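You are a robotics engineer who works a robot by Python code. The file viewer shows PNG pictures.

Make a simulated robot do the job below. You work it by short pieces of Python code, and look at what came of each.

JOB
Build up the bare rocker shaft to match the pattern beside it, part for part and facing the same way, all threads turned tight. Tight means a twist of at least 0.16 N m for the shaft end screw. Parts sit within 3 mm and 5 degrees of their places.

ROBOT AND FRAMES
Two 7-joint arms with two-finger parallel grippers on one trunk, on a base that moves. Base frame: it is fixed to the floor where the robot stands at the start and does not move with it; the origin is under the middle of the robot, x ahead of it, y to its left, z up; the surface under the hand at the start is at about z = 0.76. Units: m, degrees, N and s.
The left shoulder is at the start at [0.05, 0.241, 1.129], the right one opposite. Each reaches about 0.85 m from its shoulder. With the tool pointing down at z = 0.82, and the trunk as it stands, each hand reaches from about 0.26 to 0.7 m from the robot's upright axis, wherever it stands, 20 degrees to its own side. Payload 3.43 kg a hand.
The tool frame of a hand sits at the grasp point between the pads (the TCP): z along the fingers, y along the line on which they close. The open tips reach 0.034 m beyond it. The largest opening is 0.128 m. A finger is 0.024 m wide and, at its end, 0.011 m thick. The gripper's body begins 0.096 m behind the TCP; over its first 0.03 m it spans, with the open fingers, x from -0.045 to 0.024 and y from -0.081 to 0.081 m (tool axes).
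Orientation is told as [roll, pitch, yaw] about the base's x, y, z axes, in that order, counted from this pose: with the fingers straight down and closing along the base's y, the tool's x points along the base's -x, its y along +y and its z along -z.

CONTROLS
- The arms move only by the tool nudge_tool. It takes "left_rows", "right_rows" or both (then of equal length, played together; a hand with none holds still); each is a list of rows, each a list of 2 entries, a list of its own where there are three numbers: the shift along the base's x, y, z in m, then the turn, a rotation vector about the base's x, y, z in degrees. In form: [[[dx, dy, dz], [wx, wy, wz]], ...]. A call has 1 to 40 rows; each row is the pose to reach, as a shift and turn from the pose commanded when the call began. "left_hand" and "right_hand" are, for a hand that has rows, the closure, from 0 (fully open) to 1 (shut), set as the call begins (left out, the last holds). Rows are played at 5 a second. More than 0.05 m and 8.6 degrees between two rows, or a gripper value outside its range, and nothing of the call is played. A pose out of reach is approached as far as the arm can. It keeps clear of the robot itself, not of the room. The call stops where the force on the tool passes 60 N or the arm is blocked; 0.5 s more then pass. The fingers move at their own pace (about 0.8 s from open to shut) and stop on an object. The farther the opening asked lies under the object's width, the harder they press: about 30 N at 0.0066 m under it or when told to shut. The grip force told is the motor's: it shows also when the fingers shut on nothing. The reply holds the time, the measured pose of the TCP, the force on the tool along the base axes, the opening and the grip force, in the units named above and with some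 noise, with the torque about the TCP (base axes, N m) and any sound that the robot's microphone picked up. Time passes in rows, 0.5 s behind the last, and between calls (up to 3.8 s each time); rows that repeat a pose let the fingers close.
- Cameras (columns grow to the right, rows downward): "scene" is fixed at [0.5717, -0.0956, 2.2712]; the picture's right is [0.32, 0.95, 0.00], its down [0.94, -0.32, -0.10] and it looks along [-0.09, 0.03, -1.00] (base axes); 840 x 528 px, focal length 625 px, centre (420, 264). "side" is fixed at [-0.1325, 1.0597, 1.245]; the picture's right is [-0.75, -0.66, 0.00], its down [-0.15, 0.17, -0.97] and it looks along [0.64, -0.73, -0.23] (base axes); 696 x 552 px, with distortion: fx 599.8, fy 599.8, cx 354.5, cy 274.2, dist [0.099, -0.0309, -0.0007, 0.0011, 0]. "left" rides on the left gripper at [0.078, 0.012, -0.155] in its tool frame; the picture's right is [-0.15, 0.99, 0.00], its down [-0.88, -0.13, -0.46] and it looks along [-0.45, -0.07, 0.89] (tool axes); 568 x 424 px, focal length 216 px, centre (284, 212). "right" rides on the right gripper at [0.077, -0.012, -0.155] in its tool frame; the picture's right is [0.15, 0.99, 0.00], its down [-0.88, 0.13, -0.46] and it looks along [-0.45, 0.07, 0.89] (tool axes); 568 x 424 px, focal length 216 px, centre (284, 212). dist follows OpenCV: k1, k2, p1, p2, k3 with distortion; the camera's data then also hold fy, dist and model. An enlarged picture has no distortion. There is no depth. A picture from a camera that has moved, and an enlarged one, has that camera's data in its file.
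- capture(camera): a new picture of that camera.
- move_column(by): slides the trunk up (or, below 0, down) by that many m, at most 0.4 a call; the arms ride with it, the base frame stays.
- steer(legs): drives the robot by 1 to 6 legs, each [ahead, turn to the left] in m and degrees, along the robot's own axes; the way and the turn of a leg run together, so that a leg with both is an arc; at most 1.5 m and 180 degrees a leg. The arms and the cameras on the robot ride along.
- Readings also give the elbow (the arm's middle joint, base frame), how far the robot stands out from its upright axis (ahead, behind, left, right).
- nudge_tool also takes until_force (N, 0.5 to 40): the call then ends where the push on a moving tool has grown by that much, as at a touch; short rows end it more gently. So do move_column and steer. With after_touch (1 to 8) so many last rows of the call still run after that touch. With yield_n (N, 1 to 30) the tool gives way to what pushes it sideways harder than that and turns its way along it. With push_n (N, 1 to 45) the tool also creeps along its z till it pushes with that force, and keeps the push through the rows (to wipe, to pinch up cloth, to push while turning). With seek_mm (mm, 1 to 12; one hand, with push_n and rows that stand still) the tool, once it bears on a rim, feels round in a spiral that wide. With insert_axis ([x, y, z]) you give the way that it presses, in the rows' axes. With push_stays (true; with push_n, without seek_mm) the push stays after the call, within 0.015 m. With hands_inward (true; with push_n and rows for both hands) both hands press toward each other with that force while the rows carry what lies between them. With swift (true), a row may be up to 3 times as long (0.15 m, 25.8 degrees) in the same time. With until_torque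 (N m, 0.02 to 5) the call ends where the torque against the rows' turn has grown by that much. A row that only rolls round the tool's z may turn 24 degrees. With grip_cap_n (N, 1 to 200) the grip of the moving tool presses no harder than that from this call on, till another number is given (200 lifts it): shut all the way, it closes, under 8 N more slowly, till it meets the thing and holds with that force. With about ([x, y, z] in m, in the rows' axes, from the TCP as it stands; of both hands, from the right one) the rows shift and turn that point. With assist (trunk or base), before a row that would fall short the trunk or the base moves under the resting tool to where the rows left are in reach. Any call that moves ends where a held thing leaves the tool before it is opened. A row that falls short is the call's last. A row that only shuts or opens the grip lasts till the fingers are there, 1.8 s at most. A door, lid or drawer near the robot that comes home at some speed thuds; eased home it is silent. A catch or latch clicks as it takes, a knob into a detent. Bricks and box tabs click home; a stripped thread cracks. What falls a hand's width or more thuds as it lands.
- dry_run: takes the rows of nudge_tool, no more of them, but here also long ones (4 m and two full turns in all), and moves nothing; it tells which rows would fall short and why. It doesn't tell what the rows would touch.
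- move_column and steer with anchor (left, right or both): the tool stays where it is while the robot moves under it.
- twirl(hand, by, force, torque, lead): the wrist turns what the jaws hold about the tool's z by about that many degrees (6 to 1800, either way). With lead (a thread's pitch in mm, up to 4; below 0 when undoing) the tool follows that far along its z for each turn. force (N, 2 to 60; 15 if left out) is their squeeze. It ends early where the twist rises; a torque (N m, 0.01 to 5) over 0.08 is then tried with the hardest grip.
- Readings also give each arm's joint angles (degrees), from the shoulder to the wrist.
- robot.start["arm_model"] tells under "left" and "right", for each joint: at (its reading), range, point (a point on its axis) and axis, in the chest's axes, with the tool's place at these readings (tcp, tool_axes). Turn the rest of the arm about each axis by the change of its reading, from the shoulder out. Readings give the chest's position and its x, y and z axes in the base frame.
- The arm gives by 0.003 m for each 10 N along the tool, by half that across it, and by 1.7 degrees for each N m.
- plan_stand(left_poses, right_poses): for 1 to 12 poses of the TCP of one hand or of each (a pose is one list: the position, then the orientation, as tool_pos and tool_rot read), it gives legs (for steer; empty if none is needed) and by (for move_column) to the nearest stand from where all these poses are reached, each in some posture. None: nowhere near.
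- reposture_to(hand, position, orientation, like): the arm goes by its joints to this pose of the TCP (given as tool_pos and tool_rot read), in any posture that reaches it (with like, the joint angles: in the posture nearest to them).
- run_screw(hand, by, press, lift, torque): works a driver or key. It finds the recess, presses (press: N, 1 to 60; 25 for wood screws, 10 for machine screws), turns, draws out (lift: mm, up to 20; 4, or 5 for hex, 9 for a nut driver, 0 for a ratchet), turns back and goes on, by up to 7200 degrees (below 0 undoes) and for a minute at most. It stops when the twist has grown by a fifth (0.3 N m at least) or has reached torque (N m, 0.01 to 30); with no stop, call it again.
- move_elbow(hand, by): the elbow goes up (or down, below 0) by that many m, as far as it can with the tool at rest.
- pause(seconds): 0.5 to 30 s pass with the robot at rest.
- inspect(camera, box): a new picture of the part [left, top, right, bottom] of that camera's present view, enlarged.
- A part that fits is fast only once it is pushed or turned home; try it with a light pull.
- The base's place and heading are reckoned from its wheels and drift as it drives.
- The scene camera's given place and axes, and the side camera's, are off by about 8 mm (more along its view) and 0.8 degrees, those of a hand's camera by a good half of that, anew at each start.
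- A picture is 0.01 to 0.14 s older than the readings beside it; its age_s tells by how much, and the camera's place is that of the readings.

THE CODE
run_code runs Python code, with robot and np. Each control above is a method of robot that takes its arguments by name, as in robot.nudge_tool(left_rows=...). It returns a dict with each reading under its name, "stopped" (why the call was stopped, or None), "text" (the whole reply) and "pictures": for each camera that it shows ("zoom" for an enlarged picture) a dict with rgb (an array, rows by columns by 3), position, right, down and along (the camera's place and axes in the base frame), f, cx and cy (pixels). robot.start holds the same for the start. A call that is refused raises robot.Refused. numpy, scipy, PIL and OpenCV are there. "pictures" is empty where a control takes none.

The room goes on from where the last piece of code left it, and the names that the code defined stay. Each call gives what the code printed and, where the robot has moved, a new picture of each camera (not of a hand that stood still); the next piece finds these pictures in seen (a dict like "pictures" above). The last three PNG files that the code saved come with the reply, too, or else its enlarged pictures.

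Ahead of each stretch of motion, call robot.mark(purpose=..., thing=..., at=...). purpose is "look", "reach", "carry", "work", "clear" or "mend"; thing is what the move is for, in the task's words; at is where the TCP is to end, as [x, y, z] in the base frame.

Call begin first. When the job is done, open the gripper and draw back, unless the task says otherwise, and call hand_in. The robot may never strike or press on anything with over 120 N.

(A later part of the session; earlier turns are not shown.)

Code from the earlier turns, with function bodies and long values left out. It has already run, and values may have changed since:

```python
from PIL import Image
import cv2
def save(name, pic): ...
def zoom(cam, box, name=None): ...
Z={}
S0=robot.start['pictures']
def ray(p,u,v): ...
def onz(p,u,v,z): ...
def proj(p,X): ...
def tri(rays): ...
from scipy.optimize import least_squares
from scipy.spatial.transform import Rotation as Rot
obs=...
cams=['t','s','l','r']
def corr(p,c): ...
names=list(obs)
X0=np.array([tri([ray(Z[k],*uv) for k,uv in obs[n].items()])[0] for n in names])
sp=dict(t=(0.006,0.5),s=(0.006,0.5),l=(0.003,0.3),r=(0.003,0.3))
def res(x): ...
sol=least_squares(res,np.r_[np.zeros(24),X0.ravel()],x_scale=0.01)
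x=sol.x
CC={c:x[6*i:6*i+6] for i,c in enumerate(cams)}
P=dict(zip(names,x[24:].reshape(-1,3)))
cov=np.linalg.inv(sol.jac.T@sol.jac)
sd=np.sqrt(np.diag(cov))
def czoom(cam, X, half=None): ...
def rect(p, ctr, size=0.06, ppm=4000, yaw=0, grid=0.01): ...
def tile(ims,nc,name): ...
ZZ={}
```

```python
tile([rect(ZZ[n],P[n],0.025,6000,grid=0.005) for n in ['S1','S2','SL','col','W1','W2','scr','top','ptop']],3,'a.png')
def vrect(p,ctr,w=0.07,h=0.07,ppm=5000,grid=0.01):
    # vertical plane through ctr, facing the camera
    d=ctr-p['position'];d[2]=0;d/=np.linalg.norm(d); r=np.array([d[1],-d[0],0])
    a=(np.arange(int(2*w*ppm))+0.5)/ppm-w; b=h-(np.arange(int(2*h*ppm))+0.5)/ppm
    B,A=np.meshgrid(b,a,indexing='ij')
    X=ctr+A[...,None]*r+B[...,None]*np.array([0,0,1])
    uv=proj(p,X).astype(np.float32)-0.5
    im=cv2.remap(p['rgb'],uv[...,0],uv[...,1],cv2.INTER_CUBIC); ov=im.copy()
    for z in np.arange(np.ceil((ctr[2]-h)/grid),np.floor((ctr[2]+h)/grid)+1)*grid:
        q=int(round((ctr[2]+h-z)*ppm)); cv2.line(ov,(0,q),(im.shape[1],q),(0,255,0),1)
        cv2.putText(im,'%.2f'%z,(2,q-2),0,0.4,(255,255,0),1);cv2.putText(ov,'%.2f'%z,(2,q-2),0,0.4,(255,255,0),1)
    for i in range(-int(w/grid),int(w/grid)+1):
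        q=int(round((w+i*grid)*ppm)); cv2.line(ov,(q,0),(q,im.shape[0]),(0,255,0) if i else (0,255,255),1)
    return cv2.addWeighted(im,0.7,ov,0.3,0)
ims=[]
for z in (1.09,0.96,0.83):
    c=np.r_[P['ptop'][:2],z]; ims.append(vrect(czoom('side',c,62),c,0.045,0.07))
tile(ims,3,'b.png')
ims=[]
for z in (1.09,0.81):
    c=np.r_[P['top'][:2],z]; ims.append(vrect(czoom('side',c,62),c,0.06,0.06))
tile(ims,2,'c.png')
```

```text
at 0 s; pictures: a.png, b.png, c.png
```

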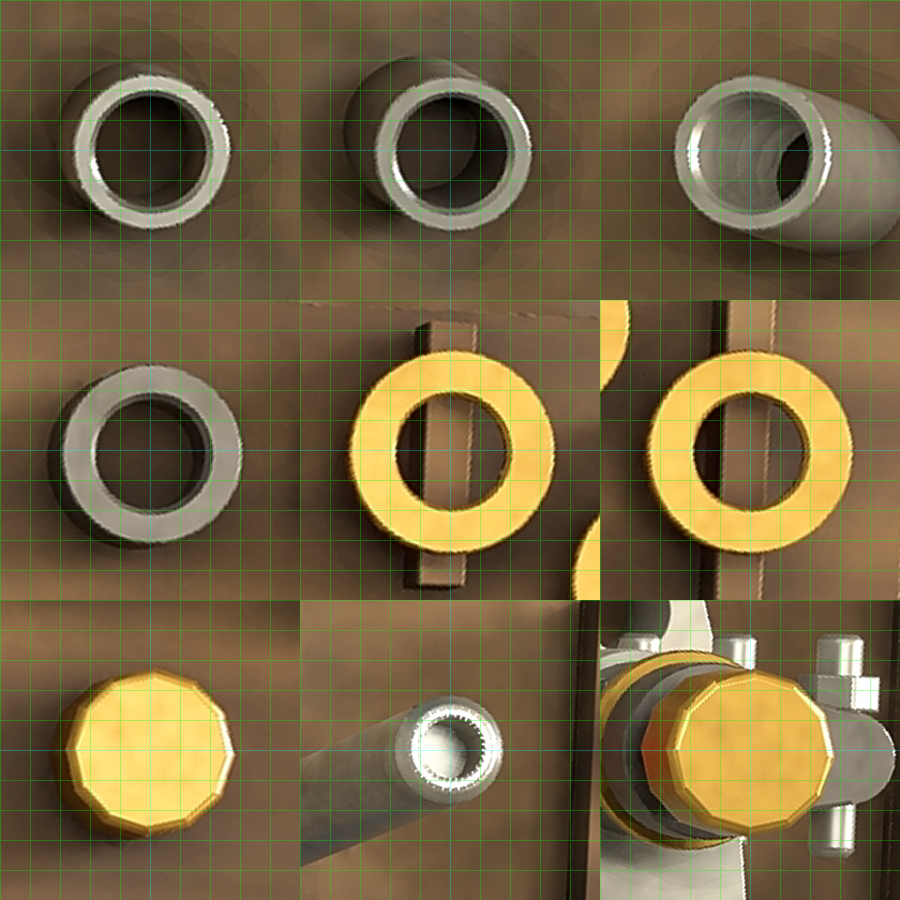

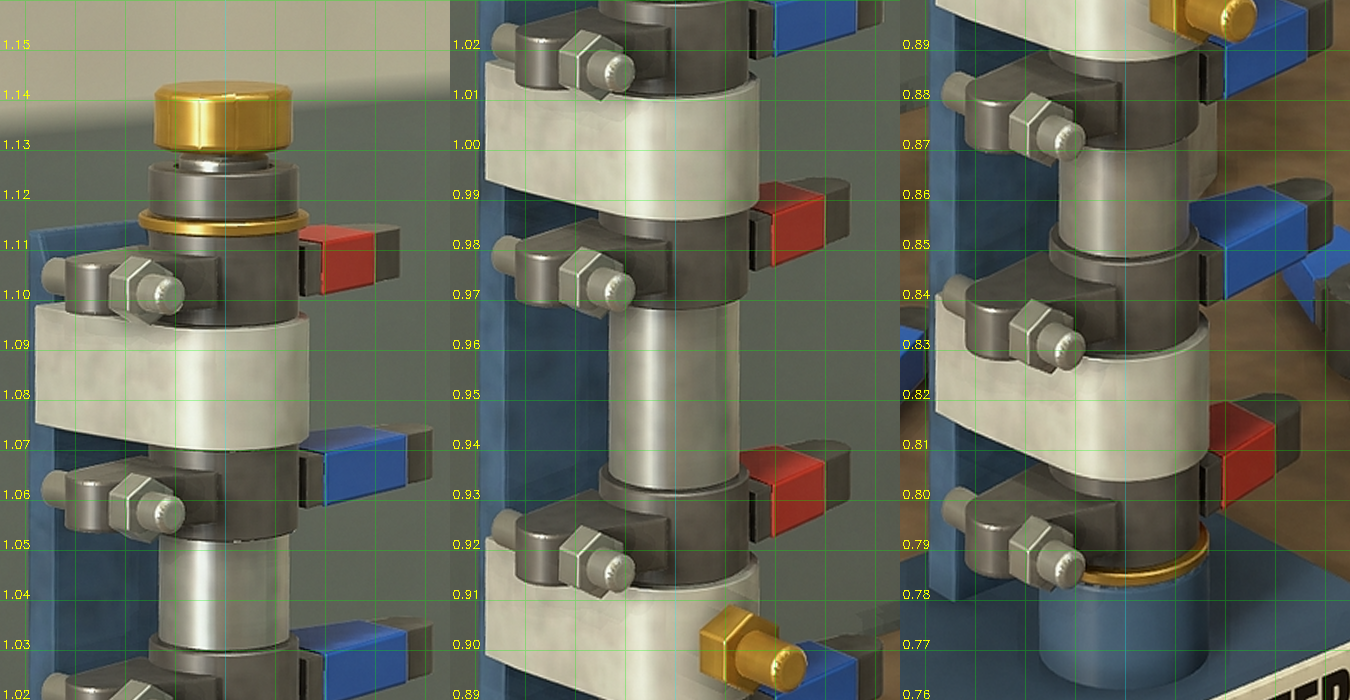

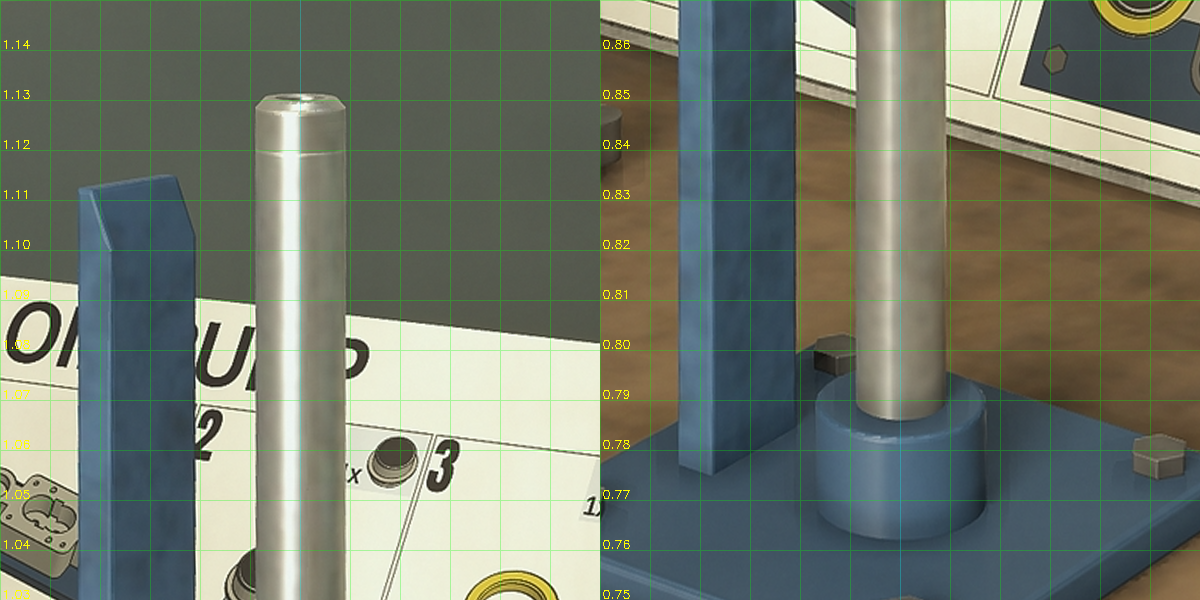

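```python
Z['s8']=zoom('side',[340,200,580,400],'a.png')
Z['t9']=zoom('scene',[250,215,610,445],'b.png')
Z['s9']=zoom('side',[440,250,696,552],'c.png')
```

```text
at 0 s; pictures: a.png, b.png, c.png
```

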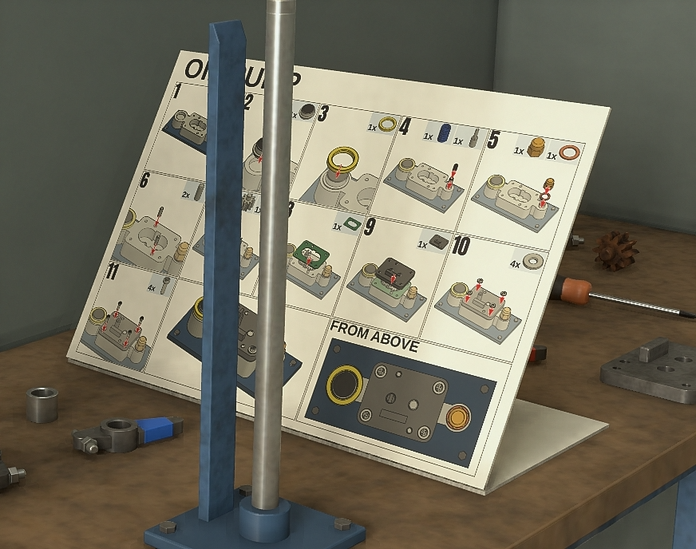

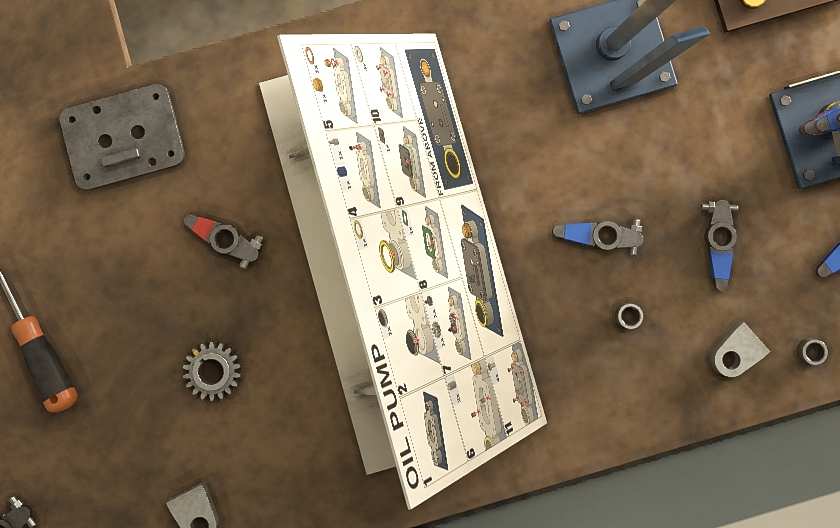

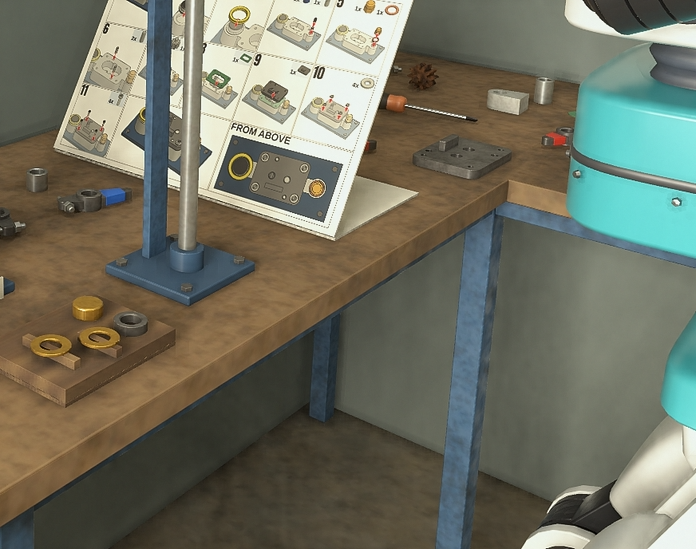

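```python
def cz(k): return corr(Z[k],CC[k[0]])
def T2(**kw): return tri([ray(cz(k),*uv) for k,uv in kw.items()])
print('board top near',T2(s8=(611,108),t9=(279,34)))
print('board top far',T2(s8=(181,51),t9=(409,508)))
print('board bot near',T2(s8=(484,491),t9=(437,34)))
print('board bot far',T2(s8=(67,358),t9=(547,423)))
print('board base near',T2(s8=(608,425),t9=(260,83)))
print('board base far',onz(cz('t9'),366,474,0.762))
print('bench corner',T2(s5=(380,401),t9=(129,67)))
cs=corr(S0['scene'],CC['t'])
for uv in [(840,92),(600,160),(270,110),(245,25),(145,527),(840,315),(22,0)]: print(uv,onz(cs,*uv,0.76))
print('wheels',[onz(cz('t8'),*uv,0.09) for uv in [(285,510),(385,478),(545,425),(645,392),(235,470)]])
print('leg',[onz(corr(S0['left'],CC['l']),*uv,0.0) for uv in [(208,146),(343,131),(530,113)]])
print('post top',T2(t1=(257,260),s4=(293,149)),T2(t1=(308,246),s4=(230,156)))
print('tray',[onz(cz('t1'),*uv,0.774) for uv in [(299,108),(499,51),(542,193),(343,251)]])
print('tray z',T2(t1=(499,51),s3=(230,484)),T2(t1=(542,193),s3=(58,398)))
print('chest', T2(t8=(593,143),s9=(578,174)), T2(t8=(537,190),s5=(523,336)))
print('gear',onz(cz('t3'),325,387,0.775),onz(cz('t6'),336,452,0.775),'nut',onz(cz('t1'),696,156,0.77))
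print('tray2',[onz(cz('t3'),*uv,0.774) for uv in [(222,35),(300,273),(728,148)]])
AM=robot.start['arm_model']
for s in AM:
    pt=np.array(AM[s]['point']); print(s,np.linalg.norm(pt[3]-pt[1]),np.linalg.norm(pt[5]-pt[3]),np.linalg.norm(np.array(AM[s]['tcp'])-pt[5]))
print(robot.start['text'])
```

```text
board top near (array([ 0.3678, -0.1246,  1.026 ]), [np.float64(1.595023077523266e-05), np.float64(1.595023077540922e-05)])
board top far (array([ 0.7892, -0.1481,  1.0255]), [np.float64(0.0005028936093828608), np.float64(0.0005028936093830289)])
board bot near (array([0.3769, 0.0273, 0.7649]), [np.float64(0.0013854420916076197), np.float64(0.0013854420916076529)])
board bot far (array([0.7978, 0.0029, 0.7643]), [np.float64(0.0009240483771576599), np.float64(0.0009240483771576171)])
board base near (array([ 0.3669, -0.1661,  0.7622]), [np.float64(0.00019422241993805273), np.float64(0.0001942224199379287)])
board base far [ 0.7872 -0.1902  0.762 ]
bench corner (array([ 0.3051, -0.2923,  0.7589]), [np.float64(0.0006555983226020521), np.float64(0.0006555983226020515)])
(840, 92) [0.3726 1.097  0.76  ]
(600, 160) [0.3422 0.4655 0.76  ]
(270, 110) [-0.0398 -0.2672  0.76  ]
(245, 25) [-0.2693 -0.2603  0.76  ]
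(145, 527) [ 0.8184 -0.8428  0.76  ]
(840, 315) [0.8882 0.8834 0.76  ]
(22, 0) [-0.5105 -0.771   0.76  ]
wheels [array([ 0.1192, -0.192 ,  0.09  ]), array([ 0.1207, -0.0763,  0.09  ]), array([0.1212, 0.1105, 0.09  ]), array([0.1216, 0.2278, 0.09  ]), array([ 0.0589, -0.2303,  0.09  ])]
leg [array([ 0.348 , -0.3321,  0.    ]), array([0.3819, 0.5231, 0.    ]), array([0.4413, 1.6244, 0.    ])]
post top (array([0.4886, 0.1823, 1.1104]), [np.float64(0.001335619988266432), np.float64(0.0013356199882663762)]) (array([0.4913, 0.2105, 1.1104]), [np.float64(0.0027418175980981454), np.float64(0.002741817598098057)])
tray [array([0.3749, 0.3236, 0.774 ]), array([0.3815, 0.4638, 0.774 ]), array([0.4809, 0.4573, 0.774 ]), array([0.4748, 0.3183, 0.774 ])]
tray z (array([0.3816, 0.4627, 0.7763]), [np.float64(0.00033443339990138347), np.float64(0.0003344333999011312)]) (array([0.4813, 0.4572, 0.7749]), [np.float64(0.00044025003254428513), np.float64(0.00044025003254441665)])
chest (array([0.1171, 0.1264, 0.9276]), [np.float64(0.0014075973092289333), np.float64(0.0014075973092289272)]) (array([0.1385, 0.0792, 0.9284]), [np.float64(0.0005192047885704585), np.float64(0.0005192047885705267)])
gear [0.7514 0.5736 0.775 ] [ 0.6367 -0.3057  0.775 ] nut [0.4904 0.5652 0.77  ]
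tray2 [array([0.5186, 0.5934, 0.774 ]), array([0.6785, 0.5853, 0.774 ]), array([0.6923, 0.876 , 0.774 ])]
left 0.31069373987900045 0.3005935628053269 0.23600004237287756
right 0.310642382813421 0.30064778395990216 0.23590095379205228
time_s: 0.0
left_tool_pos: [0.2435, 0.183, 1.263]
left_tool_rot: [0.1, -0.1, 0.0]
left_contact_force: [0.1, -0.1, 0.1]
left_moment: [0.01, 0.01, -0.01]
left_grip_width: 0.128
left_gripper_force: 0.0
left_joint angles: [156.6, 41.0, -95.7, 100.4, -30.2, 115.2, -108.8]
left_elbow: [0.1473, 0.4311, 1.3534]
right_tool_pos: [0.2998, -0.05, 1.265]
right_tool_rot: [0.0, -0.1, -0.1]
right_contact_force: [-0.2, -0.8, -0.4]
right_moment: [-0.02, 0.02, -0.02]
right_grip_width: 0.1281
right_gripper_force: 0.0
right_joint angles: [138.9, 16.5, -79.7, 81.8, -42.3, 115.2, -98.8]
right_elbow: [0.2461, -0.3085, 1.36]
trunk travel left (down, up): [-0.3, 0.101]
robot x, y, heading: [0.0009, 0.0011, 0.4]
stands out: [0.345, 0.28, 0.493, 0.375]
chest position: [0.0011, -0.0004, 1.1286]
chest axes: [[1.0, 0.0, 0.0], [0.0, 1.0, 0.0], [0.0, 0.0, 1.0]]
at 0 s; pictures: none, as the robot has not moved
```

```python
def Rv(axis,deg):
    a=np.asarray(axis,float);a=a/np.linalg.norm(a);t=np.radians(deg)
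    K=np.array([[0,-a[2],a[1]],[a[2],0,-a[0]],[-a[1],a[0],0]])
    return np.eye(3)+np.sin(t)*K+(1-np.cos(t))*K@K
RREF=np.diag([-1.,1,-1])
def rpy2R(r): return Rot.from_euler('xyz',r,degrees=True).as_matrix()@RREF
def R2rpy(R): return Rot.from_matrix(R@RREF.T).as_euler('xyz',degrees=True)
def fk0(s,q):
    m=AM[s];R=np.eye(3);t=np.zeros(3);pts=[];axs=[]
    for i in range(7):
        a=np.array(m['axis'][i]);p=np.array(m['point'][i])
        pts.append(R@p+t);axs.append(R@a)
        Ri=Rv(a,q[i]-m['at'][i]); t=R@(p-Ri@p)+t; R=R@Ri
    return R@np.array(m['tcp'])+t,R@np.array(m['tool_axes']).T,np.array(pts),np.array(axs)
for s in AM:
    p,R,pts,axs=fk0(s,np.zeros(7)); print(s,p,'\n',R.round(2),'\n',pts.round(3),'\n',axs.round(2))
```

```text
left [ 0.0502  0.2412 -0.846 ] 
 [[-1.  0.  0.]
 [ 0.  1.  0.]
 [-0.  0. -1.]] 
 [[ 0.05   0.177  0.   ]
 [ 0.05   0.241  0.   ]
 [ 0.05   0.241 -0.093]
 [ 0.07   0.241 -0.31 ]
 [ 0.05   0.241 -0.406]
 [ 0.05   0.241 -0.61 ]
 [ 0.05   0.241 -0.665]] 
 [[ 0. -1.  0.]
 [ 1.  0. -0.]
 [ 0. -0.  1.]
 [-0. -1. -0.]
 [-0.  0.  1.]
 [-0. -1. -0.]
 [-0. -0.  1.]]
right [ 0.05   -0.2411 -0.8459] 
 [[-1. -0. -0.]
 [-0.  1.  0.]
 [ 0.  0. -1.]] 
 [[ 0.05  -0.177  0.   ]
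 [ 0.05  -0.241  0.   ]
 [ 0.05  -0.241 -0.093]
 [ 0.07  -0.241 -0.31 ]
 [ 0.05  -0.241 -0.406]
 [ 0.05  -0.241 -0.61 ]
 [ 0.05  -0.241 -0.665]] 
 [[ 0. -1.  0.]
 [-1.  0.  0.]
 [-0.  0. -1.]
 [-0. -1. -0.]
 [-0.  0. -1.]
 [ 0. -1. -0.]
 [-0.  0. -1.]]
at 0 s; pictures: none, as the robot has not moved
```

```python
QLO=np.array([-66,-23,-147,2,-164,-115,-172.]);QHI=np.array([170,147,147,144,164,115,172.])
def Ry_(a): c,s=np.cos(a),np.sin(a); return np.array([[c,0,s],[0,1,0],[-s,0,c]])
def Rz_(deg): a=np.radians(deg);c,s=np.cos(a),np.sin(a); return np.array([[c,-s,0],[s,c,0],[0,0,1]])
MIR=np.diag([1.,-1,1])
UA=np.array([0.02,0,-0.31]);FA=np.array([-0.02,0,-0.30])
_q4=np.radians(np.linspace(7.6,160,1500));_d=np.array([np.linalg.norm(UA+Ry_(-a)@FA) for a in _q4])
SW=np.radians(np.arange(-180,180,5.))
def ik_all(s,p,R,base):
    # base=(x,y,heading,chest z); returns q (n,7), elbow (n,3), wrist
    Rb=Rz_(base[2]);o=np.array([base[0],base[1],base[3]])
    pl=Rb.T@(p-o);Rl=Rb.T@R
    if s=='right': pl=MIR@pl;Rl=MIR@Rl@MIR
    sh=np.array([0.05,0.2411,0]);w=pl-0.236*Rl[:,2]-sh;d=np.linalg.norm(w)
    if d>_d[0] or d<_d[-1]: return None
    q4=np.interp(-d,-_d,_q4);w0=UA+Ry_(-q4)@FA
    def fr(u,ref):
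        u=u/np.linalg.norm(u);v=ref-u*(u@ref);v/=np.linalg.norm(v);return u,v,np.cross(u,v)
    u0,v0,n0=fr(w0,UA);u,v,n=fr(w,np.array([0,0.01,-1.]))
    V=np.cos(SW)[:,None]*v+np.sin(SW)[:,None]*n;N=np.cross(u,V)
    R3=u[None,:,None]*u0[None,None,:]+V[:,:,None]*v0[None,None,:]+N[:,:,None]*n0[None,None,:]
    q2=np.arcsin(np.clip(-R3[:,1,2],-1,1));q1=-np.arctan2(R3[:,0,2],R3[:,2,2]);q3=np.arctan2(R3[:,1,0],R3[:,1,1])
    W=np.transpose(R3@Ry_(-q4),(0,2,1))@(Rl@RREF)
    b=np.arccos(np.clip(W[:,2,2],-1,1));q5=np.arctan2(W[:,1,2],W[:,0,2]);q7=np.arctan2(W[:,2,1],-W[:,2,0])
    wr=lambda a:(np.degrees(a)+180)%360-180
    Q=[]
    for sb in (0,1):
        A=[q1,q2,q3] if sb==0 else [q1+np.pi,np.pi-q2,q3+np.pi]
        for wb in (0,1):
            B=[q5,-b,q7] if wb==0 else [q5+np.pi,b,q7+np.pi]
            Q.append(wr(np.stack(A+[np.full_like(q1,q4)]+B,1)))
    Q=np.concatenate(Q);E=np.tile(R3@UA+sh,(4,1));Wp=w+sh;S=sh.copy()
    if s=='right': E=E@MIR;Wp=MIR@Wp;S=MIR@S
    return Q,E@Rb.T+o,Rb@Wp+o,Rb@S+o
def toolR(h,tilt,up=False):
    # heading h of the fingers, tilt from straight down; up: camera above
    R=Rz_(h)@Ry_(-np.radians(tilt))@RREF
    return R@np.diag([-1.,-1,1]) if up else R
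r=ik_all('left',np.array([0.2443,0.1826,0.1333+1.1286]),toolR(0,0),(0,0,0,1.1286))
i=np.argmin(np.abs(r[0]-AM['left']['at']).sum(1));print(r[0][i],r[1][i])
r=ik_all('right',np.array([0.3004,-0.0501,0.1363+1.1286]),toolR(0,0),(0,0,0,1.1286))
i=np.argmin(np.abs(r[0]-AM['right']['at']).sum(1));print(r[0][i],r[1][i])
FY=-2.5
SH=P['top'].copy();PT=P['ptop'].copy()
def sdbox(X,c,h,R=np.eye(3)):
    q=np.abs((X-c)@R)-h
    return np.linalg.norm(np.maximum(q,0),axis=-1)+np.minimum(q.max(-1),0)
RF=Rz_(FY)
bA,bB,bC=np.array([0.3678,-0.1246,1.026]),np.array([0.7892,-0.1481,1.0255]),np.array([0.3769,0.0273,0.7649])
e1=(bB-bA)/np.linalg.norm(bB-bA);e2=bC-bA;e2-=e1*(e1@e2);L2=np.linalg.norm(e2);e2/=L2
RBo=np.stack([e1,e2,np.cross(e1,e2)],1);cB=(bB+bC)/2
def obst(X):
    D={}
    D['shaft']=sdbox(X,np.r_[SH[:2],0.945],np.array([0.009,0.009,0.185]),RF)
    D['post']=sdbox(X,np.r_[SH[:2],0.935]+RF@[0.04,0,0],np.array([0.004,0.014,0.176]),RF)
    D['pattern']=sdbox(X,np.r_[PT[:2],0.95]+RF@[0.005,-0.009,0],np.array([0.039,0.047,0.192]),RF)
    D['board']=np.minimum(sdbox(X,cB,np.array([0.211,L2/2,0.003]),RBo),sdbox(X,np.array([0.58,-0.12,0.85]),np.array([0.15,0.04,0.09]),RF))
    D['table']=np.minimum(sdbox(X,np.array([0.6,0.5,0.74]),np.array([0.26,1.4,0.02]),RF),sdbox(X,np.array([-0.2,-0.53,0.74]),np.array([0.55,0.26,0.02]),RF))
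    D['wall']=np.minimum(0.97-(X@RF)[...,0],(X@RF)[...,1]+0.92)
    return D
# hand spheres in tool frame (pos, r)
HS=[([x,y,z],0.02) for x in(-0.025,0.004) for y in(-0.061,-0.02,0.02,0.061) for z in(-0.116,-0.14)]+[([0,0,-0.18],0.045),([0,0,-0.236],0.058),([-0.055,0,-0.15],0.025)]
def hand_pts(s,p,R):
    L=HS+[([0.085,0.012 if s=='left' else -0.012,-0.168],0.032)]
    return p+np.array([a for a,b in L])@R.T,np.array([b for a,b in L])
def selfd(X,base):
    Xl=(X-np.array([base[0],base[1],base[3]]))@Rz_(base[2])
    return np.minimum(sdbox(Xl,np.array([0.02,0,-0.15]),np.array([0.085,0.12,0.21]))-0.035,sdbox(Xl,np.array([0.04,0,0.2]),np.array([0.06,0.04,0.1]))-0.035)
def evalpose(s,p,R,base,detail=False):
    r=ik_all(s,p,R,base)
    if r is None: return None
    Q,E,W,S=r
    jm=np.minimum(Q-QLO,QHI-Q).min(1)
    ok=jm>0
    if not ok.any(): return None
    Q,E,jm=Q[ok],E[ok],jm[ok]
    t=np.linspace(0,1,6)
    Xf=E[:,None]+(W-E)[:,None]*t[None,:,None];Xu=S+(E-S)[:,None]*t[None,3:,None]
    X=np.concatenate([Xf,Xu],1)
    da=np.min(list(obst(X).values()),0).min(1)-0.055
    ds=selfd(X,base).min(1)-0.05
    Hp,Hr=hand_pts(s,p,R);Dh={k:(v-Hr).min() for k,v in obst(Hp).items()};Dh['self']=(selfd(Hp,base)-Hr).min()
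    return dict(Q=Q,E=E,jm=jm,da=da,ds=ds,dh=min(Dh.values()),Dh=Dh)
def score(s,p,R,base):
    e=evalpose(s,p,R,base)
    if e is None: return -1
    return min(np.max(np.minimum(np.minimum(e['jm']/10,e['da']/0.03),e['ds']/0.02+0.5)),e['dh']/0.015,1.5)
CZ0=1.1286
def tcp_for(c,zb,h,tilt,ahead=0.0,gap=0.002):
    # TCP so that the lowest finger corner is gap above zb and the pad's low patch is at the part's axis c
    t=np.radians(tilt);d=np.array([np.cos(np.radians(h)),np.sin(np.radians(h))])
    zc=0.034*np.cos(t)+0.012*np.sin(t); xc=0.034*np.sin(t)-0.012*np.cos(t)*min(1,tilt/30)
    return np.r_[np.array(c[:2])-d*(xc-ahead),zb+gap+zc]
def bestz(s,p,R,b): 
    sc=[score(s,p,R,(b[0],b[1],b[2],CZ0+dz)) for dz in(0,-0.1,0.1,-0.2)]
    return max(sc),sc[0]
# placing: which headings work, for low and high poses
for b in [(0,0,0),(0.06,0,0),(0.12,0,0)]:
  for s in('left','right'):
    for up in(0,1):
      row=[]
      for h in range(-135,136,15):
        R=toolR(h,50,up)
        row.append(min(score(s,tcp_for(SH,z,h,50),R,(b[0],b[1],b[2],CZ0)) for z in(0.79,0.9,1.0,1.14)))
      print(b,s,up,' '.join('%d:%.1f'%(h,v) for h,v in zip(range(-135,136,15),row) if v>0))
```

```text
[ 158.6086   40.8112  -98.3383  100.3723  -29.554   114.4162 -110.2475] [0.143  0.4287 1.358 ]
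[139.7087  16.5339 -80.8809  81.697  -41.7089 114.7771 -99.4903] [ 0.2434 -0.3104  1.3616]
(0, 0, 0) left 0 -105:0.3 -90:1.5 -75:1.5 -60:1.5 -45:1.1 -30:0.2 15:0.1 30:0.9 45:1.5 60:1.1
(0, 0, 0) left 1 -105:0.3 -90:1.5 -75:1.5 -60:1.5 -45:1.1 -30:0.2 15:0.1 30:0.9 45:1.5 60:1.1 75:0.9 90:0.5
(0, 0, 0) right 0 15:0.8 30:1.5 45:1.5 60:0.7 105:0.2 120:0.1
(0, 0, 0) right 1 15:0.8 30:1.5 45:1.5 60:0.9 75:0.4 90:0.2 105:0.2 120:0.1
(0.06, 0, 0) left 0 -105:0.3 -90:1.5 -75:1.5 -60:1.0 45:0.5 60:0.5
(0.06, 0, 0) left 1 -105:0.3 -90:1.5 -75:1.5 -60:1.0 45:0.5 60:0.5 75:0.5 90:0.3
(0.06, 0, 0) right 0 15:0.2 30:1.2 45:1.1 60:0.7 105:0.3 120:0.5 135:0.4
(0.06, 0, 0) right 1 15:0.2 30:1.2 45:1.1 60:0.9 75:0.6 90:0.4 105:0.4 120:0.5 135:0.4
(0.12, 0, 0) left 0 -105:0.3 -90:1.5 -75:1.0 60:0.7
(0.12, 0, 0) left 1 -105:0.3 -90:1.5 -75:1.0 60:0.7 75:0.6 90:0.6 105:0.1
(0.12, 0, 0) right 0 60:0.7 105:0.3 120:0.8 135:0.8
(0.12, 0, 0) right 1 60:0.9 75:0.8 90:0.6 105:0.5 120:0.8 135:0.8
at 0 s; pictures: none, as the robot has not moved
```

```python
import time
ANG=dict(B1=-113.4,B2=-20,B3=-71,B4=14,R1=68,R2=-136.5,R3=-48,R4=-65,P1=180,P2=112,P3=5,PO=-172)
def w180(a): return (a+180)%360-180
t0=time.time()
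def bs(s,p,R,b,dzs=(0,-0.1,0.1,-0.2)): return max(score(s,p,R,(b[0],b[1],b[2],CZ0+dz)) for dz in dzs)
for n in ANG:
    rel=(0,180,90,-90) if n[0]!='P' else (0,180)
    for b in[(0,0,0),(0.12,0,0)]:
        out=[]
        for s in('left','right'):
            for r_ in rel:
                h=w180(ANG[n]+r_)
                for tilt in(0,20,45):
                    v=[bs(s,tcp_for(P[n],0.76,h,tilt),toolR(h,tilt,up),b) for up in((0,1) if tilt else (0,))]
                    if max(v)>0.3: out.append('%s r%d h%d t%d:%s'%(s[0],r_,h,tilt,'/'.join('%.1f'%a for a in v)))
        print(n,b[0],' | '.join(out))
print(time.time()-t0)
```

```text
B1 0 l r180 h66 t20:0.7/0.7
B1 0.12 l r0 h-113 t0:0.4 | l r0 h-113 t20:0.6/0.6 | l r180 h66 t0:0.4 | l r180 h66 t20:0.5/0.5 | l r90 h-23 t0:0.4 | l r-90 h156 t0:0.4 | r r180 h66 t20:1.3/1.3
B2 0 l r90 h70 t45:0.6/0.6
B2 0.12 l r0 h-20 t0:0.5 | l r180 h160 t0:0.5 | l r180 h160 t20:0.6/0.6 | l r90 h70 t0:0.5 | l r90 h70 t20:0.6/0.6 | l r90 h70 t45:0.4/0.4 | l r-90 h-110 t0:0.5 | r r90 h70 t45:0.5/0.5
B3 0 
B3 0.12 
B4 0 
B4 0.12 l r0 h14 t45:1.5/1.5
R1 0 r r0 h68 t0:1.5 | r r0 h68 t20:1.5/1.5 | r r0 h68 t45:1.5/1.5 | r r180 h-112 t0:1.5 | r r180 h-112 t20:1.5/1.5 | r r180 h-112 t45:1.5/1.5 | r r90 h158 t0:1.5 | r r90 h158 t20:1.5/1.5 | r r90 h158 t45:1.5/1.5 | r r-90 h-22 t0:1.5 | r r-90 h-22 t20:1.5/1.5 | r r-90 h-22 t45:1.5/1.5
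R1 0.12 r r0 h68 t0:1.5 | r r0 h68 t20:1.5/1.5 | r r0 h68 t45:1.5/1.5 | r r180 h-112 t0:1.5 | r r180 h-112 t20:1.5/1.5 | r r180 h-112 t45:1.5/1.5 | r r90 h158 t0:1.5 | r r90 h158 t20:1.5/1.5 | r r90 h158 t45:1.5/1.5 | r r-90 h-22 t0:1.5 | r r-90 h-22 t20:1.5/1.5 | r r-90 h-22 t45:1.5/1.5
R2 0 r r180 h43 t0:0.9 | r r180 h43 t20:1.5/1.5 | r r180 h43 t45:1.5/1.5 | r r90 h-46 t0:1.2 | r r-90 h133 t0:0.9 | r r-90 h133 t20:1.5/1.5 | r r-90 h133 t45:0.4/0.4
R2 0.12 r r180 h43 t0:0.9 | r r180 h43 t20:1.5/1.5 | r r180 h43 t45:1.5/1.5 | r r90 h-46 t0:1.2 | r r-90 h133 t0:0.9 | r r-90 h133 t20:1.5/1.5 | r r-90 h133 t45:1.5/1.5
R3 0 r r0 h-48 t45:1.5/1.5
R3 0.12 r r0 h-48 t20:1.5/1.5 | r r0 h-48 t45:1.5/1.5
R4 0 
R4 0.12 r r0 h-65 t20:1.5/1.5 | r r0 h-65 t45:1.5/1.5 | r r90 h25 t20:1.5/1.5 | r r90 h25 t45:1.5/1.5
P1 0 r r0 h-180 t0:1.5 | r r0 h-180 t20:1.5/1.5 | r r180 h0 t0:1.5 | r r180 h0 t20:1.5/1.5 | r r180 h0 t45:1.5/1.5
P1 0.12 r r0 h-180 t0:1.5 | r r0 h-180 t20:1.5/1.5 | r r0 h-180 t45:1.5/1.5 | r r180 h0 t0:1.5 | r r180 h0 t20:1.5/1.5 | r r180 h0 t45:1.5/1.5
P2 0 
P2 0.12 
P3 0 l r0 h5 t0:0.5 | l r0 h5 t20:0.5/1.0 | l r0 h5 t45:1.5/1.5 | l r180 h-175 t0:0.5
P3 0.12 l r0 h5 t0:0.5 | l r0 h5 t20:0.5/1.0 | l r0 h5 t45:1.5/1.5 | l r180 h-175 t0:0.5 | l r180 h-175 t20:0.8/0.9
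PO 0 r r180 h8 t45:1.5/1.5
PO 0.12 r r180 h8 t20:1.5/1.5 | r r180 h8 t45:1.5/1.5
3.5742852687835693
at 0 s; pictures: none, as the robot has not moved
```

```python
def onplane(p,u,v,ax,val):
    o,d=ray(p,u,v); return o+d*(val-o[ax])/d[ax]
for uv in [(665,400),(680,335),(615,490),(570,220),(600,250),(567,15),(525,545)]:
    print(uv,[onplane(cz('s9'),*uv,1,y) for y in(0.0,0.06,0.12)])
print('chest front',[onz(cz('t8'),*uv,z) for uv,z in [((520,140),1.05),((640,85),1.05),((450,48),1.3),((500,15),1.3)]])
t0=time.time()
def pickopts(n,b,dzs=(0,-0.1,0.1),thr=0.9,tilts=(0,15,30,45)):
    out=[]
    if n in ANG: hs=[(r_,w180(ANG[n]+r_)) for r_ in ((0,180,90,-90) if n[0]!='P' else (0,180))]
    else: hs=[(h,h) for h in range(-90,91,30)]
    for s in('left','right'):
        for r_,h in hs:
            for tilt in tilts:
                v=max(bs(s,tcp_for(P[n],0.76,h,tilt),toolR(h,tilt,up),b,dzs) for up in(0,1))
                if v>thr: out.append('%s r%d t%d:%.1f'%(s[0],r_,tilt,v))
    return out
for n in['B1','B2','B3','P2','S2']:
    for b in [(0.17,0,0),(0.17,0,20),(0.17,0,-20),(0.17,0.1,0),(0.17,0.2,0),(0.17,0.3,0),(0.18,0.4,0),(0.18,0.5,0)]:
        print(n,b,' | '.join(pickopts(n,b,thr=0.6)))
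print(time.time()-t0)
```

```text
(665, 400) [array([0.0522, 0.    , 0.6892]), array([0.0419, 0.06  , 0.7206]), array([0.0316, 0.12  , 0.752 ])]
(680, 335) [array([0.0479, 0.    , 0.7563]), array([0.0378, 0.06  , 0.7839]), array([0.0278, 0.12  , 0.8115])]
(615, 490) [array([0.0827, 0.    , 0.5807]), array([0.0707, 0.06  , 0.6183]), array([0.0587, 0.12  , 0.6558])]
(570, 220) [array([0.151 , 0.    , 0.8389]), array([0.1352, 0.06  , 0.8618]), array([0.1193, 0.12  , 0.8847])]
(600, 250) [array([0.1221, 0.    , 0.8169]), array([0.1079, 0.06  , 0.8411]), array([0.0937, 0.12  , 0.8653])]
(567, 15) [array([0.1742, 0.    , 1.0335]), array([0.157 , 0.06  , 1.0454]), array([0.1399, 0.12  , 1.0574])]
(525, 545) [array([0.1572, 0.    , 0.4816]), array([0.1409, 0.06  , 0.5248]), array([0.1247, 0.12  , 0.5679])]
chest front [array([0.1436, 0.0635, 1.05  ]), array([0.134 , 0.1468, 1.05  ]), array([0.1757, 0.0128, 1.3   ]), array([0.1674, 0.0421, 1.3   ])]
B1 (0.17, 0, 0) l r0 t0:1.0 | l r0 t15:0.6 | l r180 t0:1.0 | l r180 t15:0.9 | l r180 t30:0.9 | l r90 t0:1.0 | l r-90 t0:1.0 | l r-90 t15:1.3 | r r0 t0:0.7 | r r180 t0:0.7 | r r180 t15:1.5 | r r180 t30:1.0 | r r90 t0:0.7 | r r90 t15:0.6 | r r-90 t0:0.7
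B1 (0.17, 0, 20) l r0 t15:0.6 | r r0 t0:1.5 | r r0 t15:1.5 | r r180 t0:1.5 | r r180 t15:1.5 | r r180 t30:1.0 | r r90 t0:1.5 | r r90 t15:1.2 | r r-90 t0:1.5 | r r-90 t15:1.5 | r r-90 t30:1.5
B1 (0.17, 0, -20) l r0 t0:0.8 | l r0 t15:0.6 | l r0 t30:1.1 | l r0 t45:0.8 | l r180 t0:0.8 | l r180 t15:1.3 | l r180 t30:1.2 | l r90 t0:0.8 | l r90 t15:0.7 | l r-90 t0:0.8 | l r-90 t15:1.2 | l r-90 t30:1.1 | l r-90 t45:0.8
B1 (0.17, 0.1, 0) l r0 t0:0.8 | l r0 t15:0.6 | l r180 t0:0.8 | l r180 t15:0.7 | l r90 t0:0.8 | l r-90 t0:0.8 | l r-90 t15:1.0 | r r0 t0:1.5 | r r0 t15:1.3 | r r180 t0:1.5 | r r180 t15:1.5 | r r180 t30:1.0 | r r90 t0:1.5 | r r90 t15:1.2 | r r-90 t0:1.5 | r r-90 t15:1.5 | r r-90 t30:1.4
B1 (0.17, 0.2, 0) r r0 t0:1.5 | r r0 t15:1.5 | r r0 t30:1.5 | r r180 t0:1.5 | r r180 t15:1.5 | r r180 t30:1.0 | r r90 t0:1.5 | r r90 t15:1.2 | r r-90 t0:1.5 | r r-90 t15:1.5 | r r-90 t30:1.5 | r r-90 t45:0.7
B1 (0.17, 0.3, 0) r r0 t0:1.5 | r r0 t15:1.5 | r r0 t30:1.5 | r r0 t45:0.8 | r r180 t0:1.5 | r r180 t15:1.5 | r r180 t30:1.5 | r r90 t0:1.5 | r r90 t15:1.2 | r r-90 t0:1.5 | r r-90 t15:1.5 | r r-90 t30:1.5 | r r-90 t45:0.9
B1 (0.18, 0.4, 0) r r0 t0:1.5 | r r0 t15:1.5 | r r0 t30:1.5 | r r0 t45:0.8 | r r180 t0:1.5 | r r180 t15:1.5 | r r180 t30:1.5 | r r90 t0:1.5 | r r90 t15:1.2 | r r-90 t0:1.5 | r r-90 t15:1.5 | r r-90 t30:1.5 | r r-90 t45:0.7
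B1 (0.18, 0.5, 0) r r0 t0:1.5 | r r0 t15:1.5 | r r0 t30:1.0 | r r180 t0:1.5 | r r180 t15:1.5 | r r180 t30:1.5 | r r90 t0:1.5 | r r90 t15:0.8 | r r-90 t0:1.5 | r r-90 t15:1.5 | r r-90 t30:1.2
B2 (0.17, 0, 0) l r90 t15:0.6 | l r90 t30:0.8 | r r90 t30:0.6 | r r90 t45:0.8
B2 (0.17, 0, 20) l r90 t15:0.6 | r r0 t0:1.0 | r r0 t15:0.6 | r r180 t0:1.0 | r r90 t0:1.0 | r r90 t15:1.5 | r r90 t30:1.5 | r r90 t45:1.2 | r r-90 t0:1.0
B2 (0.17, 0, -20) l r0 t0:1.0 | l r0 t15:0.6 | l r180 t0:1.0 | l r180 t15:1.1 | l r180 t30:1.2 | l r90 t0:1.0 | l r90 t15:0.7 | l r90 t45:1.0 | l r-90 t0:1.0
B2 (0.17, 0.1, 0) l r90 t30:0.6 | r r90 t15:1.4 | r r90 t30:1.5 | r r90 t45:1.3
B2 (0.17, 0.2, 0) l r90 t15:0.6 | r r0 t0:1.5 | r r0 t15:0.6 | r r180 t0:1.5 | r r180 t15:1.5 | r r90 t0:1.5 | r r90 t15:1.5 | r r90 t30:1.5 | r r90 t45:1.5 | r r-90 t0:1.5
B2 (0.17, 0.3, 0) r r0 t0:1.5 | r r0 t15:0.6 | r r180 t0:1.5 | r r180 t15:1.5 | r r180 t30:1.5 | r r90 t0:1.5 | r r90 t15:1.5 | r r90 t30:1.5 | r r90 t45:1.5 | r r-90 t0:1.5
B2 (0.18, 0.4, 0) r r0 t0:1.5 | r r0 t15:0.6 | r r180 t0:1.5 | r r180 t15:1.5 | r r180 t30:1.3 | r r90 t0:1.5 | r r90 t15:1.5 | r r90 t30:1.5 | r r90 t45:1.5 | r r-90 t0:1.5
B2 (0.18, 0.5, 0) r r0 t0:1.1 | r r180 t0:1.1 | r r180 t15:1.1 | r r90 t0:1.1 | r r90 t15:1.4 | r r90 t30:1.5 | r r90 t45:1.5 | r r-90 t0:1.1
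B3 (0.17, 0, 0) 
B3 (0.17, 0, 20) 
B3 (0.17, 0, -20) l r180 t15:1.4 | l r180 t30:1.1 | l r180 t45:0.7
B3 (0.17, 0.1, 0) 
B3 (0.17, 0.2, 0) 
B3 (0.17, 0.3, 0) r r180 t15:0.8 | r r180 t30:1.5 | r r180 t45:1.5
B3 (0.18, 0.4, 0) r r180 t15:0.6 | r r180 t30:1.1 | r r180 t45:1.4
B3 (0.18, 0.5, 0) 
P2 (0.17, 0, 0) 
P2 (0.17, 0, 20) 
P2 (0.17, 0, -20) l r0 t0:1.5 | l r0 t15:1.4 | l r0 t30:0.7 | l r180 t0:1.5 | l r180 t15:1.4 | l r180 t30:1.1
P2 (0.17, 0.1, 0) 
P2 (0.17, 0.2, 0) 
P2 (0.17, 0.3, 0) r r0 t0:1.5 | r r0 t15:1.5 | r r180 t0:1.5 | r r180 t15:1.5
P2 (0.18, 0.4, 0) r r0 t0:1.2 | r r0 t15:1.1 | r r180 t0:1.2 | r r180 t15:0.9
P2 (0.18, 0.5, 0) r r0 t0:0.6 | r r180 t0:0.6
S2 (0.17, 0, 0) l r30 t45:0.7 | l r60 t30:0.8
S2 (0.17, 0, 20) l r30 t45:0.7 | r r30 t45:1.3 | r r60 t45:1.5
S2 (0.17, 0, -20) l r-90 t0:1.1 | l r-90 t15:0.8 | l r-60 t0:1.1 | l r-60 t15:1.2 | l r-30 t0:1.1 | l r-30 t15:1.3 | l r0 t0:1.1 | l r0 t15:1.5 | l r30 t0:1.1 | l r30 t15:1.5 | l r30 t30:1.1 | l r30 t45:0.6 | l r60 t0:1.1 | l r60 t15:1.5 | l r60 t30:1.1 | l r60 t45:0.8 | l r90 t0:1.1 | l r90 t15:1.2 | l r90 t30:1.0 | l r90 t45:0.7
S2 (0.17, 0.1, 0) l r30 t45:0.7 | l r60 t30:0.6 | r r30 t45:0.8 | r r60 t45:0.8
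S2 (0.17, 0.2, 0) r r30 t30:1.5 | r r30 t45:1.5 | r r60 t30:1.5 | r r60 t45:1.5
S2 (0.17, 0.3, 0) l r-90 t45:1.1 | r r0 t15:1.5 | r r30 t15:1.5 | r r30 t30:1.5 | r r30 t45:1.5 | r r60 t15:1.5 | r r60 t30:1.5 | r r60 t45:1.5 | r r90 t30:1.5 | r r90 t45:1.5
S2 (0.18, 0.4, 0) l r-60 t45:0.7 | r r0 t15:0.9 | r r30 t15:1.2 | r r30 t30:1.5 | r r30 t45:1.5 | r r60 t15:1.1 | r r60 t30:1.5 | r r60 t45:1.5 | r r90 t30:1.0 | r r90 t45:1.4
S2 (0.18, 0.5, 0) l r-60 t45:0.7 | r r0 t15:0.8 | r r30 t15:0.7 | r r30 t30:1.1 | r r30 t45:1.3 | r r60 t30:0.7 | r r60 t45:1.5
11.16284990310669
at 0 s; pictures: none, as the robot has not moved
```

```python
t0=time.time()
def placescore(s,h,tilt,up,b,zlo,dzs=(-0.1,0,0.1)):
    R=toolR(h,tilt,up);best=(-1,0)
    for dz in dzs:
        v=min(score(s,tcp_for(SH,z,h,tilt),R,(b[0],b[1],b[2],CZ0+dz)) for z in(zlo,(zlo+1.14)/2,1.14))
        if v>best[0]: best=(v,dz)
    return best
for s,h,zlo in [('left',-2.5,0.81),('right',-2.5,0.89),('right',87.5,0.79),('left',87.5,0.83),('left',-92.5,0.79),('right',177.5,0.89),('left',177.5,0.89),('right',-92.5,0.79)]:
    print(s,h)
    for bx in(-0.1,-0.05,0,0.06,0.12,0.17):
        row=[]
        for bh in(-30,-20,-10,0,10,20,30):
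            v=max(placescore(s,h,t,up,(bx,0,bh),zlo)+(t,up) for t in(38,50) for up in(0,1))
            row.append('%4.1f(%+.1f,%d,%d)'%v if v[0]>0.3 else ' '*15)
        print('  %5.2f'%bx,' '.join(row))
print(time.time()-t0)
```

```text
left -2.5
  -0.10                  0.9(+0.0,38,0)  1.5(-0.1,38,0)  1.5(-0.1,50,1)  1.5(-0.1,50,1)  1.5(-0.1,50,1)  1.5(-0.1,50,1)
  -0.05                                  0.7(+0.0,38,0)  1.5(+0.0,38,0)  1.5(+0.1,50,1)  1.5(-0.1,50,1)  1.5(-0.1,50,1)
   0.00                                                  0.6(+0.0,38,0)  1.4(+0.0,38,0)  1.5(-0.1,38,0)  1.5(-0.1,50,1)
   0.06                                                                                  1.1(+0.0,38,0)  1.5(-0.1,38,0)
   0.12                                                                                                  0.7(+0.0,38,0)
   0.17                                                                                                                
right -2.5
  -0.10                                                                  1.0(+0.1,38,0)  1.5(+0.0,38,0)  1.5(-0.1,50,1)
  -0.05                                                                  1.0(+0.1,38,0)  1.5(+0.0,38,0)  1.5(-0.1,50,1)
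   0.00                                                                  0.9(+0.1,38,0)  1.5(+0.0,38,0)  1.5(-0.1,50,1)
   0.06                                                                  0.6(+0.1,38,0)  1.4(+0.0,38,0)  1.5(+0.0,38,0)
   0.12                                                                                  1.0(-0.1,38,0)  1.3(+0.0,38,0)
   0.17                                                                                                  0.6(+0.0,38,0)
right 87.5
  -0.10                                                  0.5(+0.1,38,0)  1.4(+0.1,38,0)  1.5(+0.1,38,0)  1.4(+0.1,38,0)
  -0.05                                                  1.2(+0.1,38,0)  1.5(+0.1,38,0)  1.4(+0.1,38,0)  1.5(+0.1,38,0)
   0.00                                  0.6(+0.0,38,0)  1.4(+0.1,38,0)  1.4(+0.1,38,0)  1.5(+0.1,38,0)  1.5(+0.1,38,0)
   0.06                                  0.9(+0.1,38,0)  1.5(+0.0,38,0)  1.5(+0.1,38,0)  1.4(+0.1,38,0)  1.5(+0.1,38,0)
   0.12                                  1.0(-0.1,38,0)  1.5(+0.0,38,0)  1.5(-0.1,38,0)  1.5(-0.1,38,0)  1.1(+0.0,38,0)
   0.17                  0.4(-0.1,38,1)  1.0(-0.1,38,0)  1.5(-0.1,38,0)  1.5(-0.1,38,0)  1.4(+0.0,38,0)  0.6(+0.0,38,0)
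left 87.5
  -0.10  0.6(+0.1,38,0)  0.8(+0.1,38,0)  1.0(+0.1,38,0)  1.2(+0.1,38,0)  0.8(+0.1,38,0)                                
  -0.05                  0.5(+0.1,50,1)  0.8(+0.1,50,1)  1.0(+0.1,38,0)  1.3(+0.1,38,0)                                
   0.00                  0.6(+0.1,50,1)  0.6(+0.1,50,1)  1.0(+0.1,50,1)  1.0(+0.0,38,0)  0.9(+0.1,38,0)                
   0.06  0.3(+0.1,50,1)  0.6(+0.1,50,1)  0.6(+0.1,50,1)  0.7(+0.0,50,1)  0.8(+0.0,50,1)  0.8(+0.0,38,0)  0.7(+0.1,38,0)
   0.12  0.4(+0.1,50,1)  0.8(+0.1,50,1)  0.7(+0.1,50,1)  0.7(+0.1,50,1)  0.9(+0.0,38,0)  0.6(+0.0,38,0)  0.4(+0.0,38,1)
   0.17                  0.7(+0.1,50,1)  0.9(+0.1,50,1)  0.8(+0.1,50,1)  0.8(+0.0,38,0)  0.6(+0.0,38,0)                
left -92.5
  -0.10  1.5(+0.0,50,1)  1.5(+0.0,38,0)  1.5(+0.0,50,1)  1.5(+0.0,50,1)  1.5(+0.1,38,0)                                
  -0.05  1.5(+0.0,38,0)  1.5(+0.0,38,0)  1.5(+0.0,38,0)  1.5(+0.0,38,0)  1.5(+0.0,50,1)  1.5(+0.1,38,0)                
   0.00  1.5(+0.0,38,0)  1.5(-0.1,50,1)  1.5(-0.1,50,1)  1.5(-0.1,50,1)  1.5(+0.0,38,0)  1.5(+0.0,50,1)  1.5(+0.0,50,1)
   0.06  1.5(-0.1,50,1)  1.5(-0.1,50,1)  1.5(-0.1,50,1)  1.5(-0.1,50,1)  1.5(-0.1,50,1)  1.5(-0.1,50,1)  1.5(+0.0,50,1)
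   0.12  1.2(+0.1,50,1)  1.3(+0.1,50,1)  1.5(-0.1,50,1)  1.5(-0.1,50,1)  1.5(-0.1,50,1)  1.5(-0.1,50,1)  1.5(-0.1,50,1)
   0.17  0.7(+0.1,50,1)  0.6(+0.1,50,1)  0.9(+0.1,50,1)  1.4(+0.1,50,1)  1.5(-0.1,50,1)  1.5(-0.1,50,1)  1.5(-0.1,50,1)
right 177.5
  -0.10                                                                                                                
  -0.05                                                                                                                
   0.00                                                                                                                
   0.06                                                                                                  0.9(+0.1,50,1)
   0.12                                                                                  1.2(+0.1,50,0)  1.5(+0.1,50,0)
   0.17                                                                  0.6(+0.1,50,1)  1.5(+0.1,50,0)  1.5(+0.0,50,0)
left 177.5
  -0.10                                                                                                                
  -0.05                                                                                                                
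   0.00  0.4(+0.1,50,1)                                                                                                
   0.06  1.0(+0.1,50,1)  0.4(+0.1,50,1)                                                                                
   0.12  1.4(+0.1,50,0)  0.6(+0.1,50,1)  0.3(+0.1,50,1)                                                                
   0.17  1.2(+0.1,50,0)  0.6(+0.1,50,1)                  0.5(+0.1,50,1)  0.4(+0.1,50,1)                                
right -92.5
  -0.10                                                                                                                
  -0.05                                                                                                                
   0.00                                                                                                                
   0.06                                                                                                                
   0.12                                                                                                                
   0.17                                                                                                                
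20.914392709732056
at 0 s; pictures: none, as the robot has not moved
```

```python
st=robot.start
def toolpose(r,s): return np.array(r[s+'_tool_pos']),rpy2R(r[s+'_tool_rot'])
pL,RL=toolpose(st,'left');pR,RR=toolpose(st,'right')
def totool(p,pos,R):
    q=dict(p);q['position']=R.T@(np.array(p['position'])-pos)
    for k in('right','down','along'): q[k]=R.T@np.array(p[k])
    return q
print({k:v for k,v in totool(S0['left'],pL,RL).items() if k!='rgb'})
print({k:v for k,v in totool(S0['right'],pR,RR).items() if k!='rgb'})
Z['l2']=zoom('left',[340,150,530,300]);Z['l3']=zoom('left',[60,180,250,340])
def prect(p,o,a,b,w,h,ppm=6000,grid=0.005):
    A,B=np.meshgrid((np.arange(int(w*ppm))+0.5)/ppm,(np.arange(int(h*ppm))+0.5)/ppm)
    X=np.array(o)+A[...,None]*np.array(a)+B[...,None]*np.array(b)
    uv=proj(p,X).astype(np.float32)-0.5
    im=cv2.remap(p['rgb'],uv[...,0],uv[...,1],cv2.INTER_CUBIC);ov=im.copy()
    for i in range(int(w/grid)+1): cv2.line(ov,(int(i*grid*ppm),0),(int(i*grid*ppm),im.shape[0]),(0,255,0) if i%2==0 else (0,140,0),1)
    for i in range(int(h/grid)+1): cv2.line(ov,(0,int(i*grid*ppm)),(im.shape[1],int(i*grid*ppm)),(0,255,0) if i%2==0 else (0,140,0),1)
    return cv2.addWeighted(im,0.7,ov,0.3,0)
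g=lambda im:(255*(im/255.)**0.6).astype(np.uint8)
tile([g(prect(totool(Z['l3'],pL,RL),[0.012,-0.10,0.05],[0,1,0],[0,0,-1],0.06,0.14)),g(prect(totool(Z['l2'],pL,RL),[0.012,0.04,0.05],[0,1,0],[0,0,-1],0.06,0.14))],2,'a.png')
tile([g(Z['l3']['rgb']),g(Z['l2']['rgb'])],2,'b.png')
tile([prect(totool(cz('s7'),pL,RL),[-0.03,0.075,-0.08],[1,0,0],[0,0,1],0.06,0.13)],1,'c.png')
print('knee',T2(t8=(643,350),s9=(600,535)))
```

```text
{'position': array([ 0.0769,  0.0114, -0.1537]), 'right': array([-0.1461,  0.9892,  0.0039]), 'down': array([-0.8813, -0.1283, -0.455 ]), 'along': array([-0.4495, -0.0699,  0.8906]), 'f': 215.7, 'cx': 284.0, 'cy': 212.0, 'age_s': 0.111}
{'position': array([ 0.0762, -0.0131, -0.1546]), 'right': array([ 0.149 ,  0.9888, -0.0025]), 'down': array([-0.8808,  0.1315, -0.4551]), 'along': array([-0.4496,  0.07  ,  0.8905]), 'f': 215.7, 'cx': 284.0, 'cy': 212.0, 'age_s': 0.12}
knee (array([0.1274, 0.1436, 0.5993]), [np.float64(0.06679795658572803), np.float64(0.066797956585728)])
at 0 s; pictures: a.png, b.png, c.png
```

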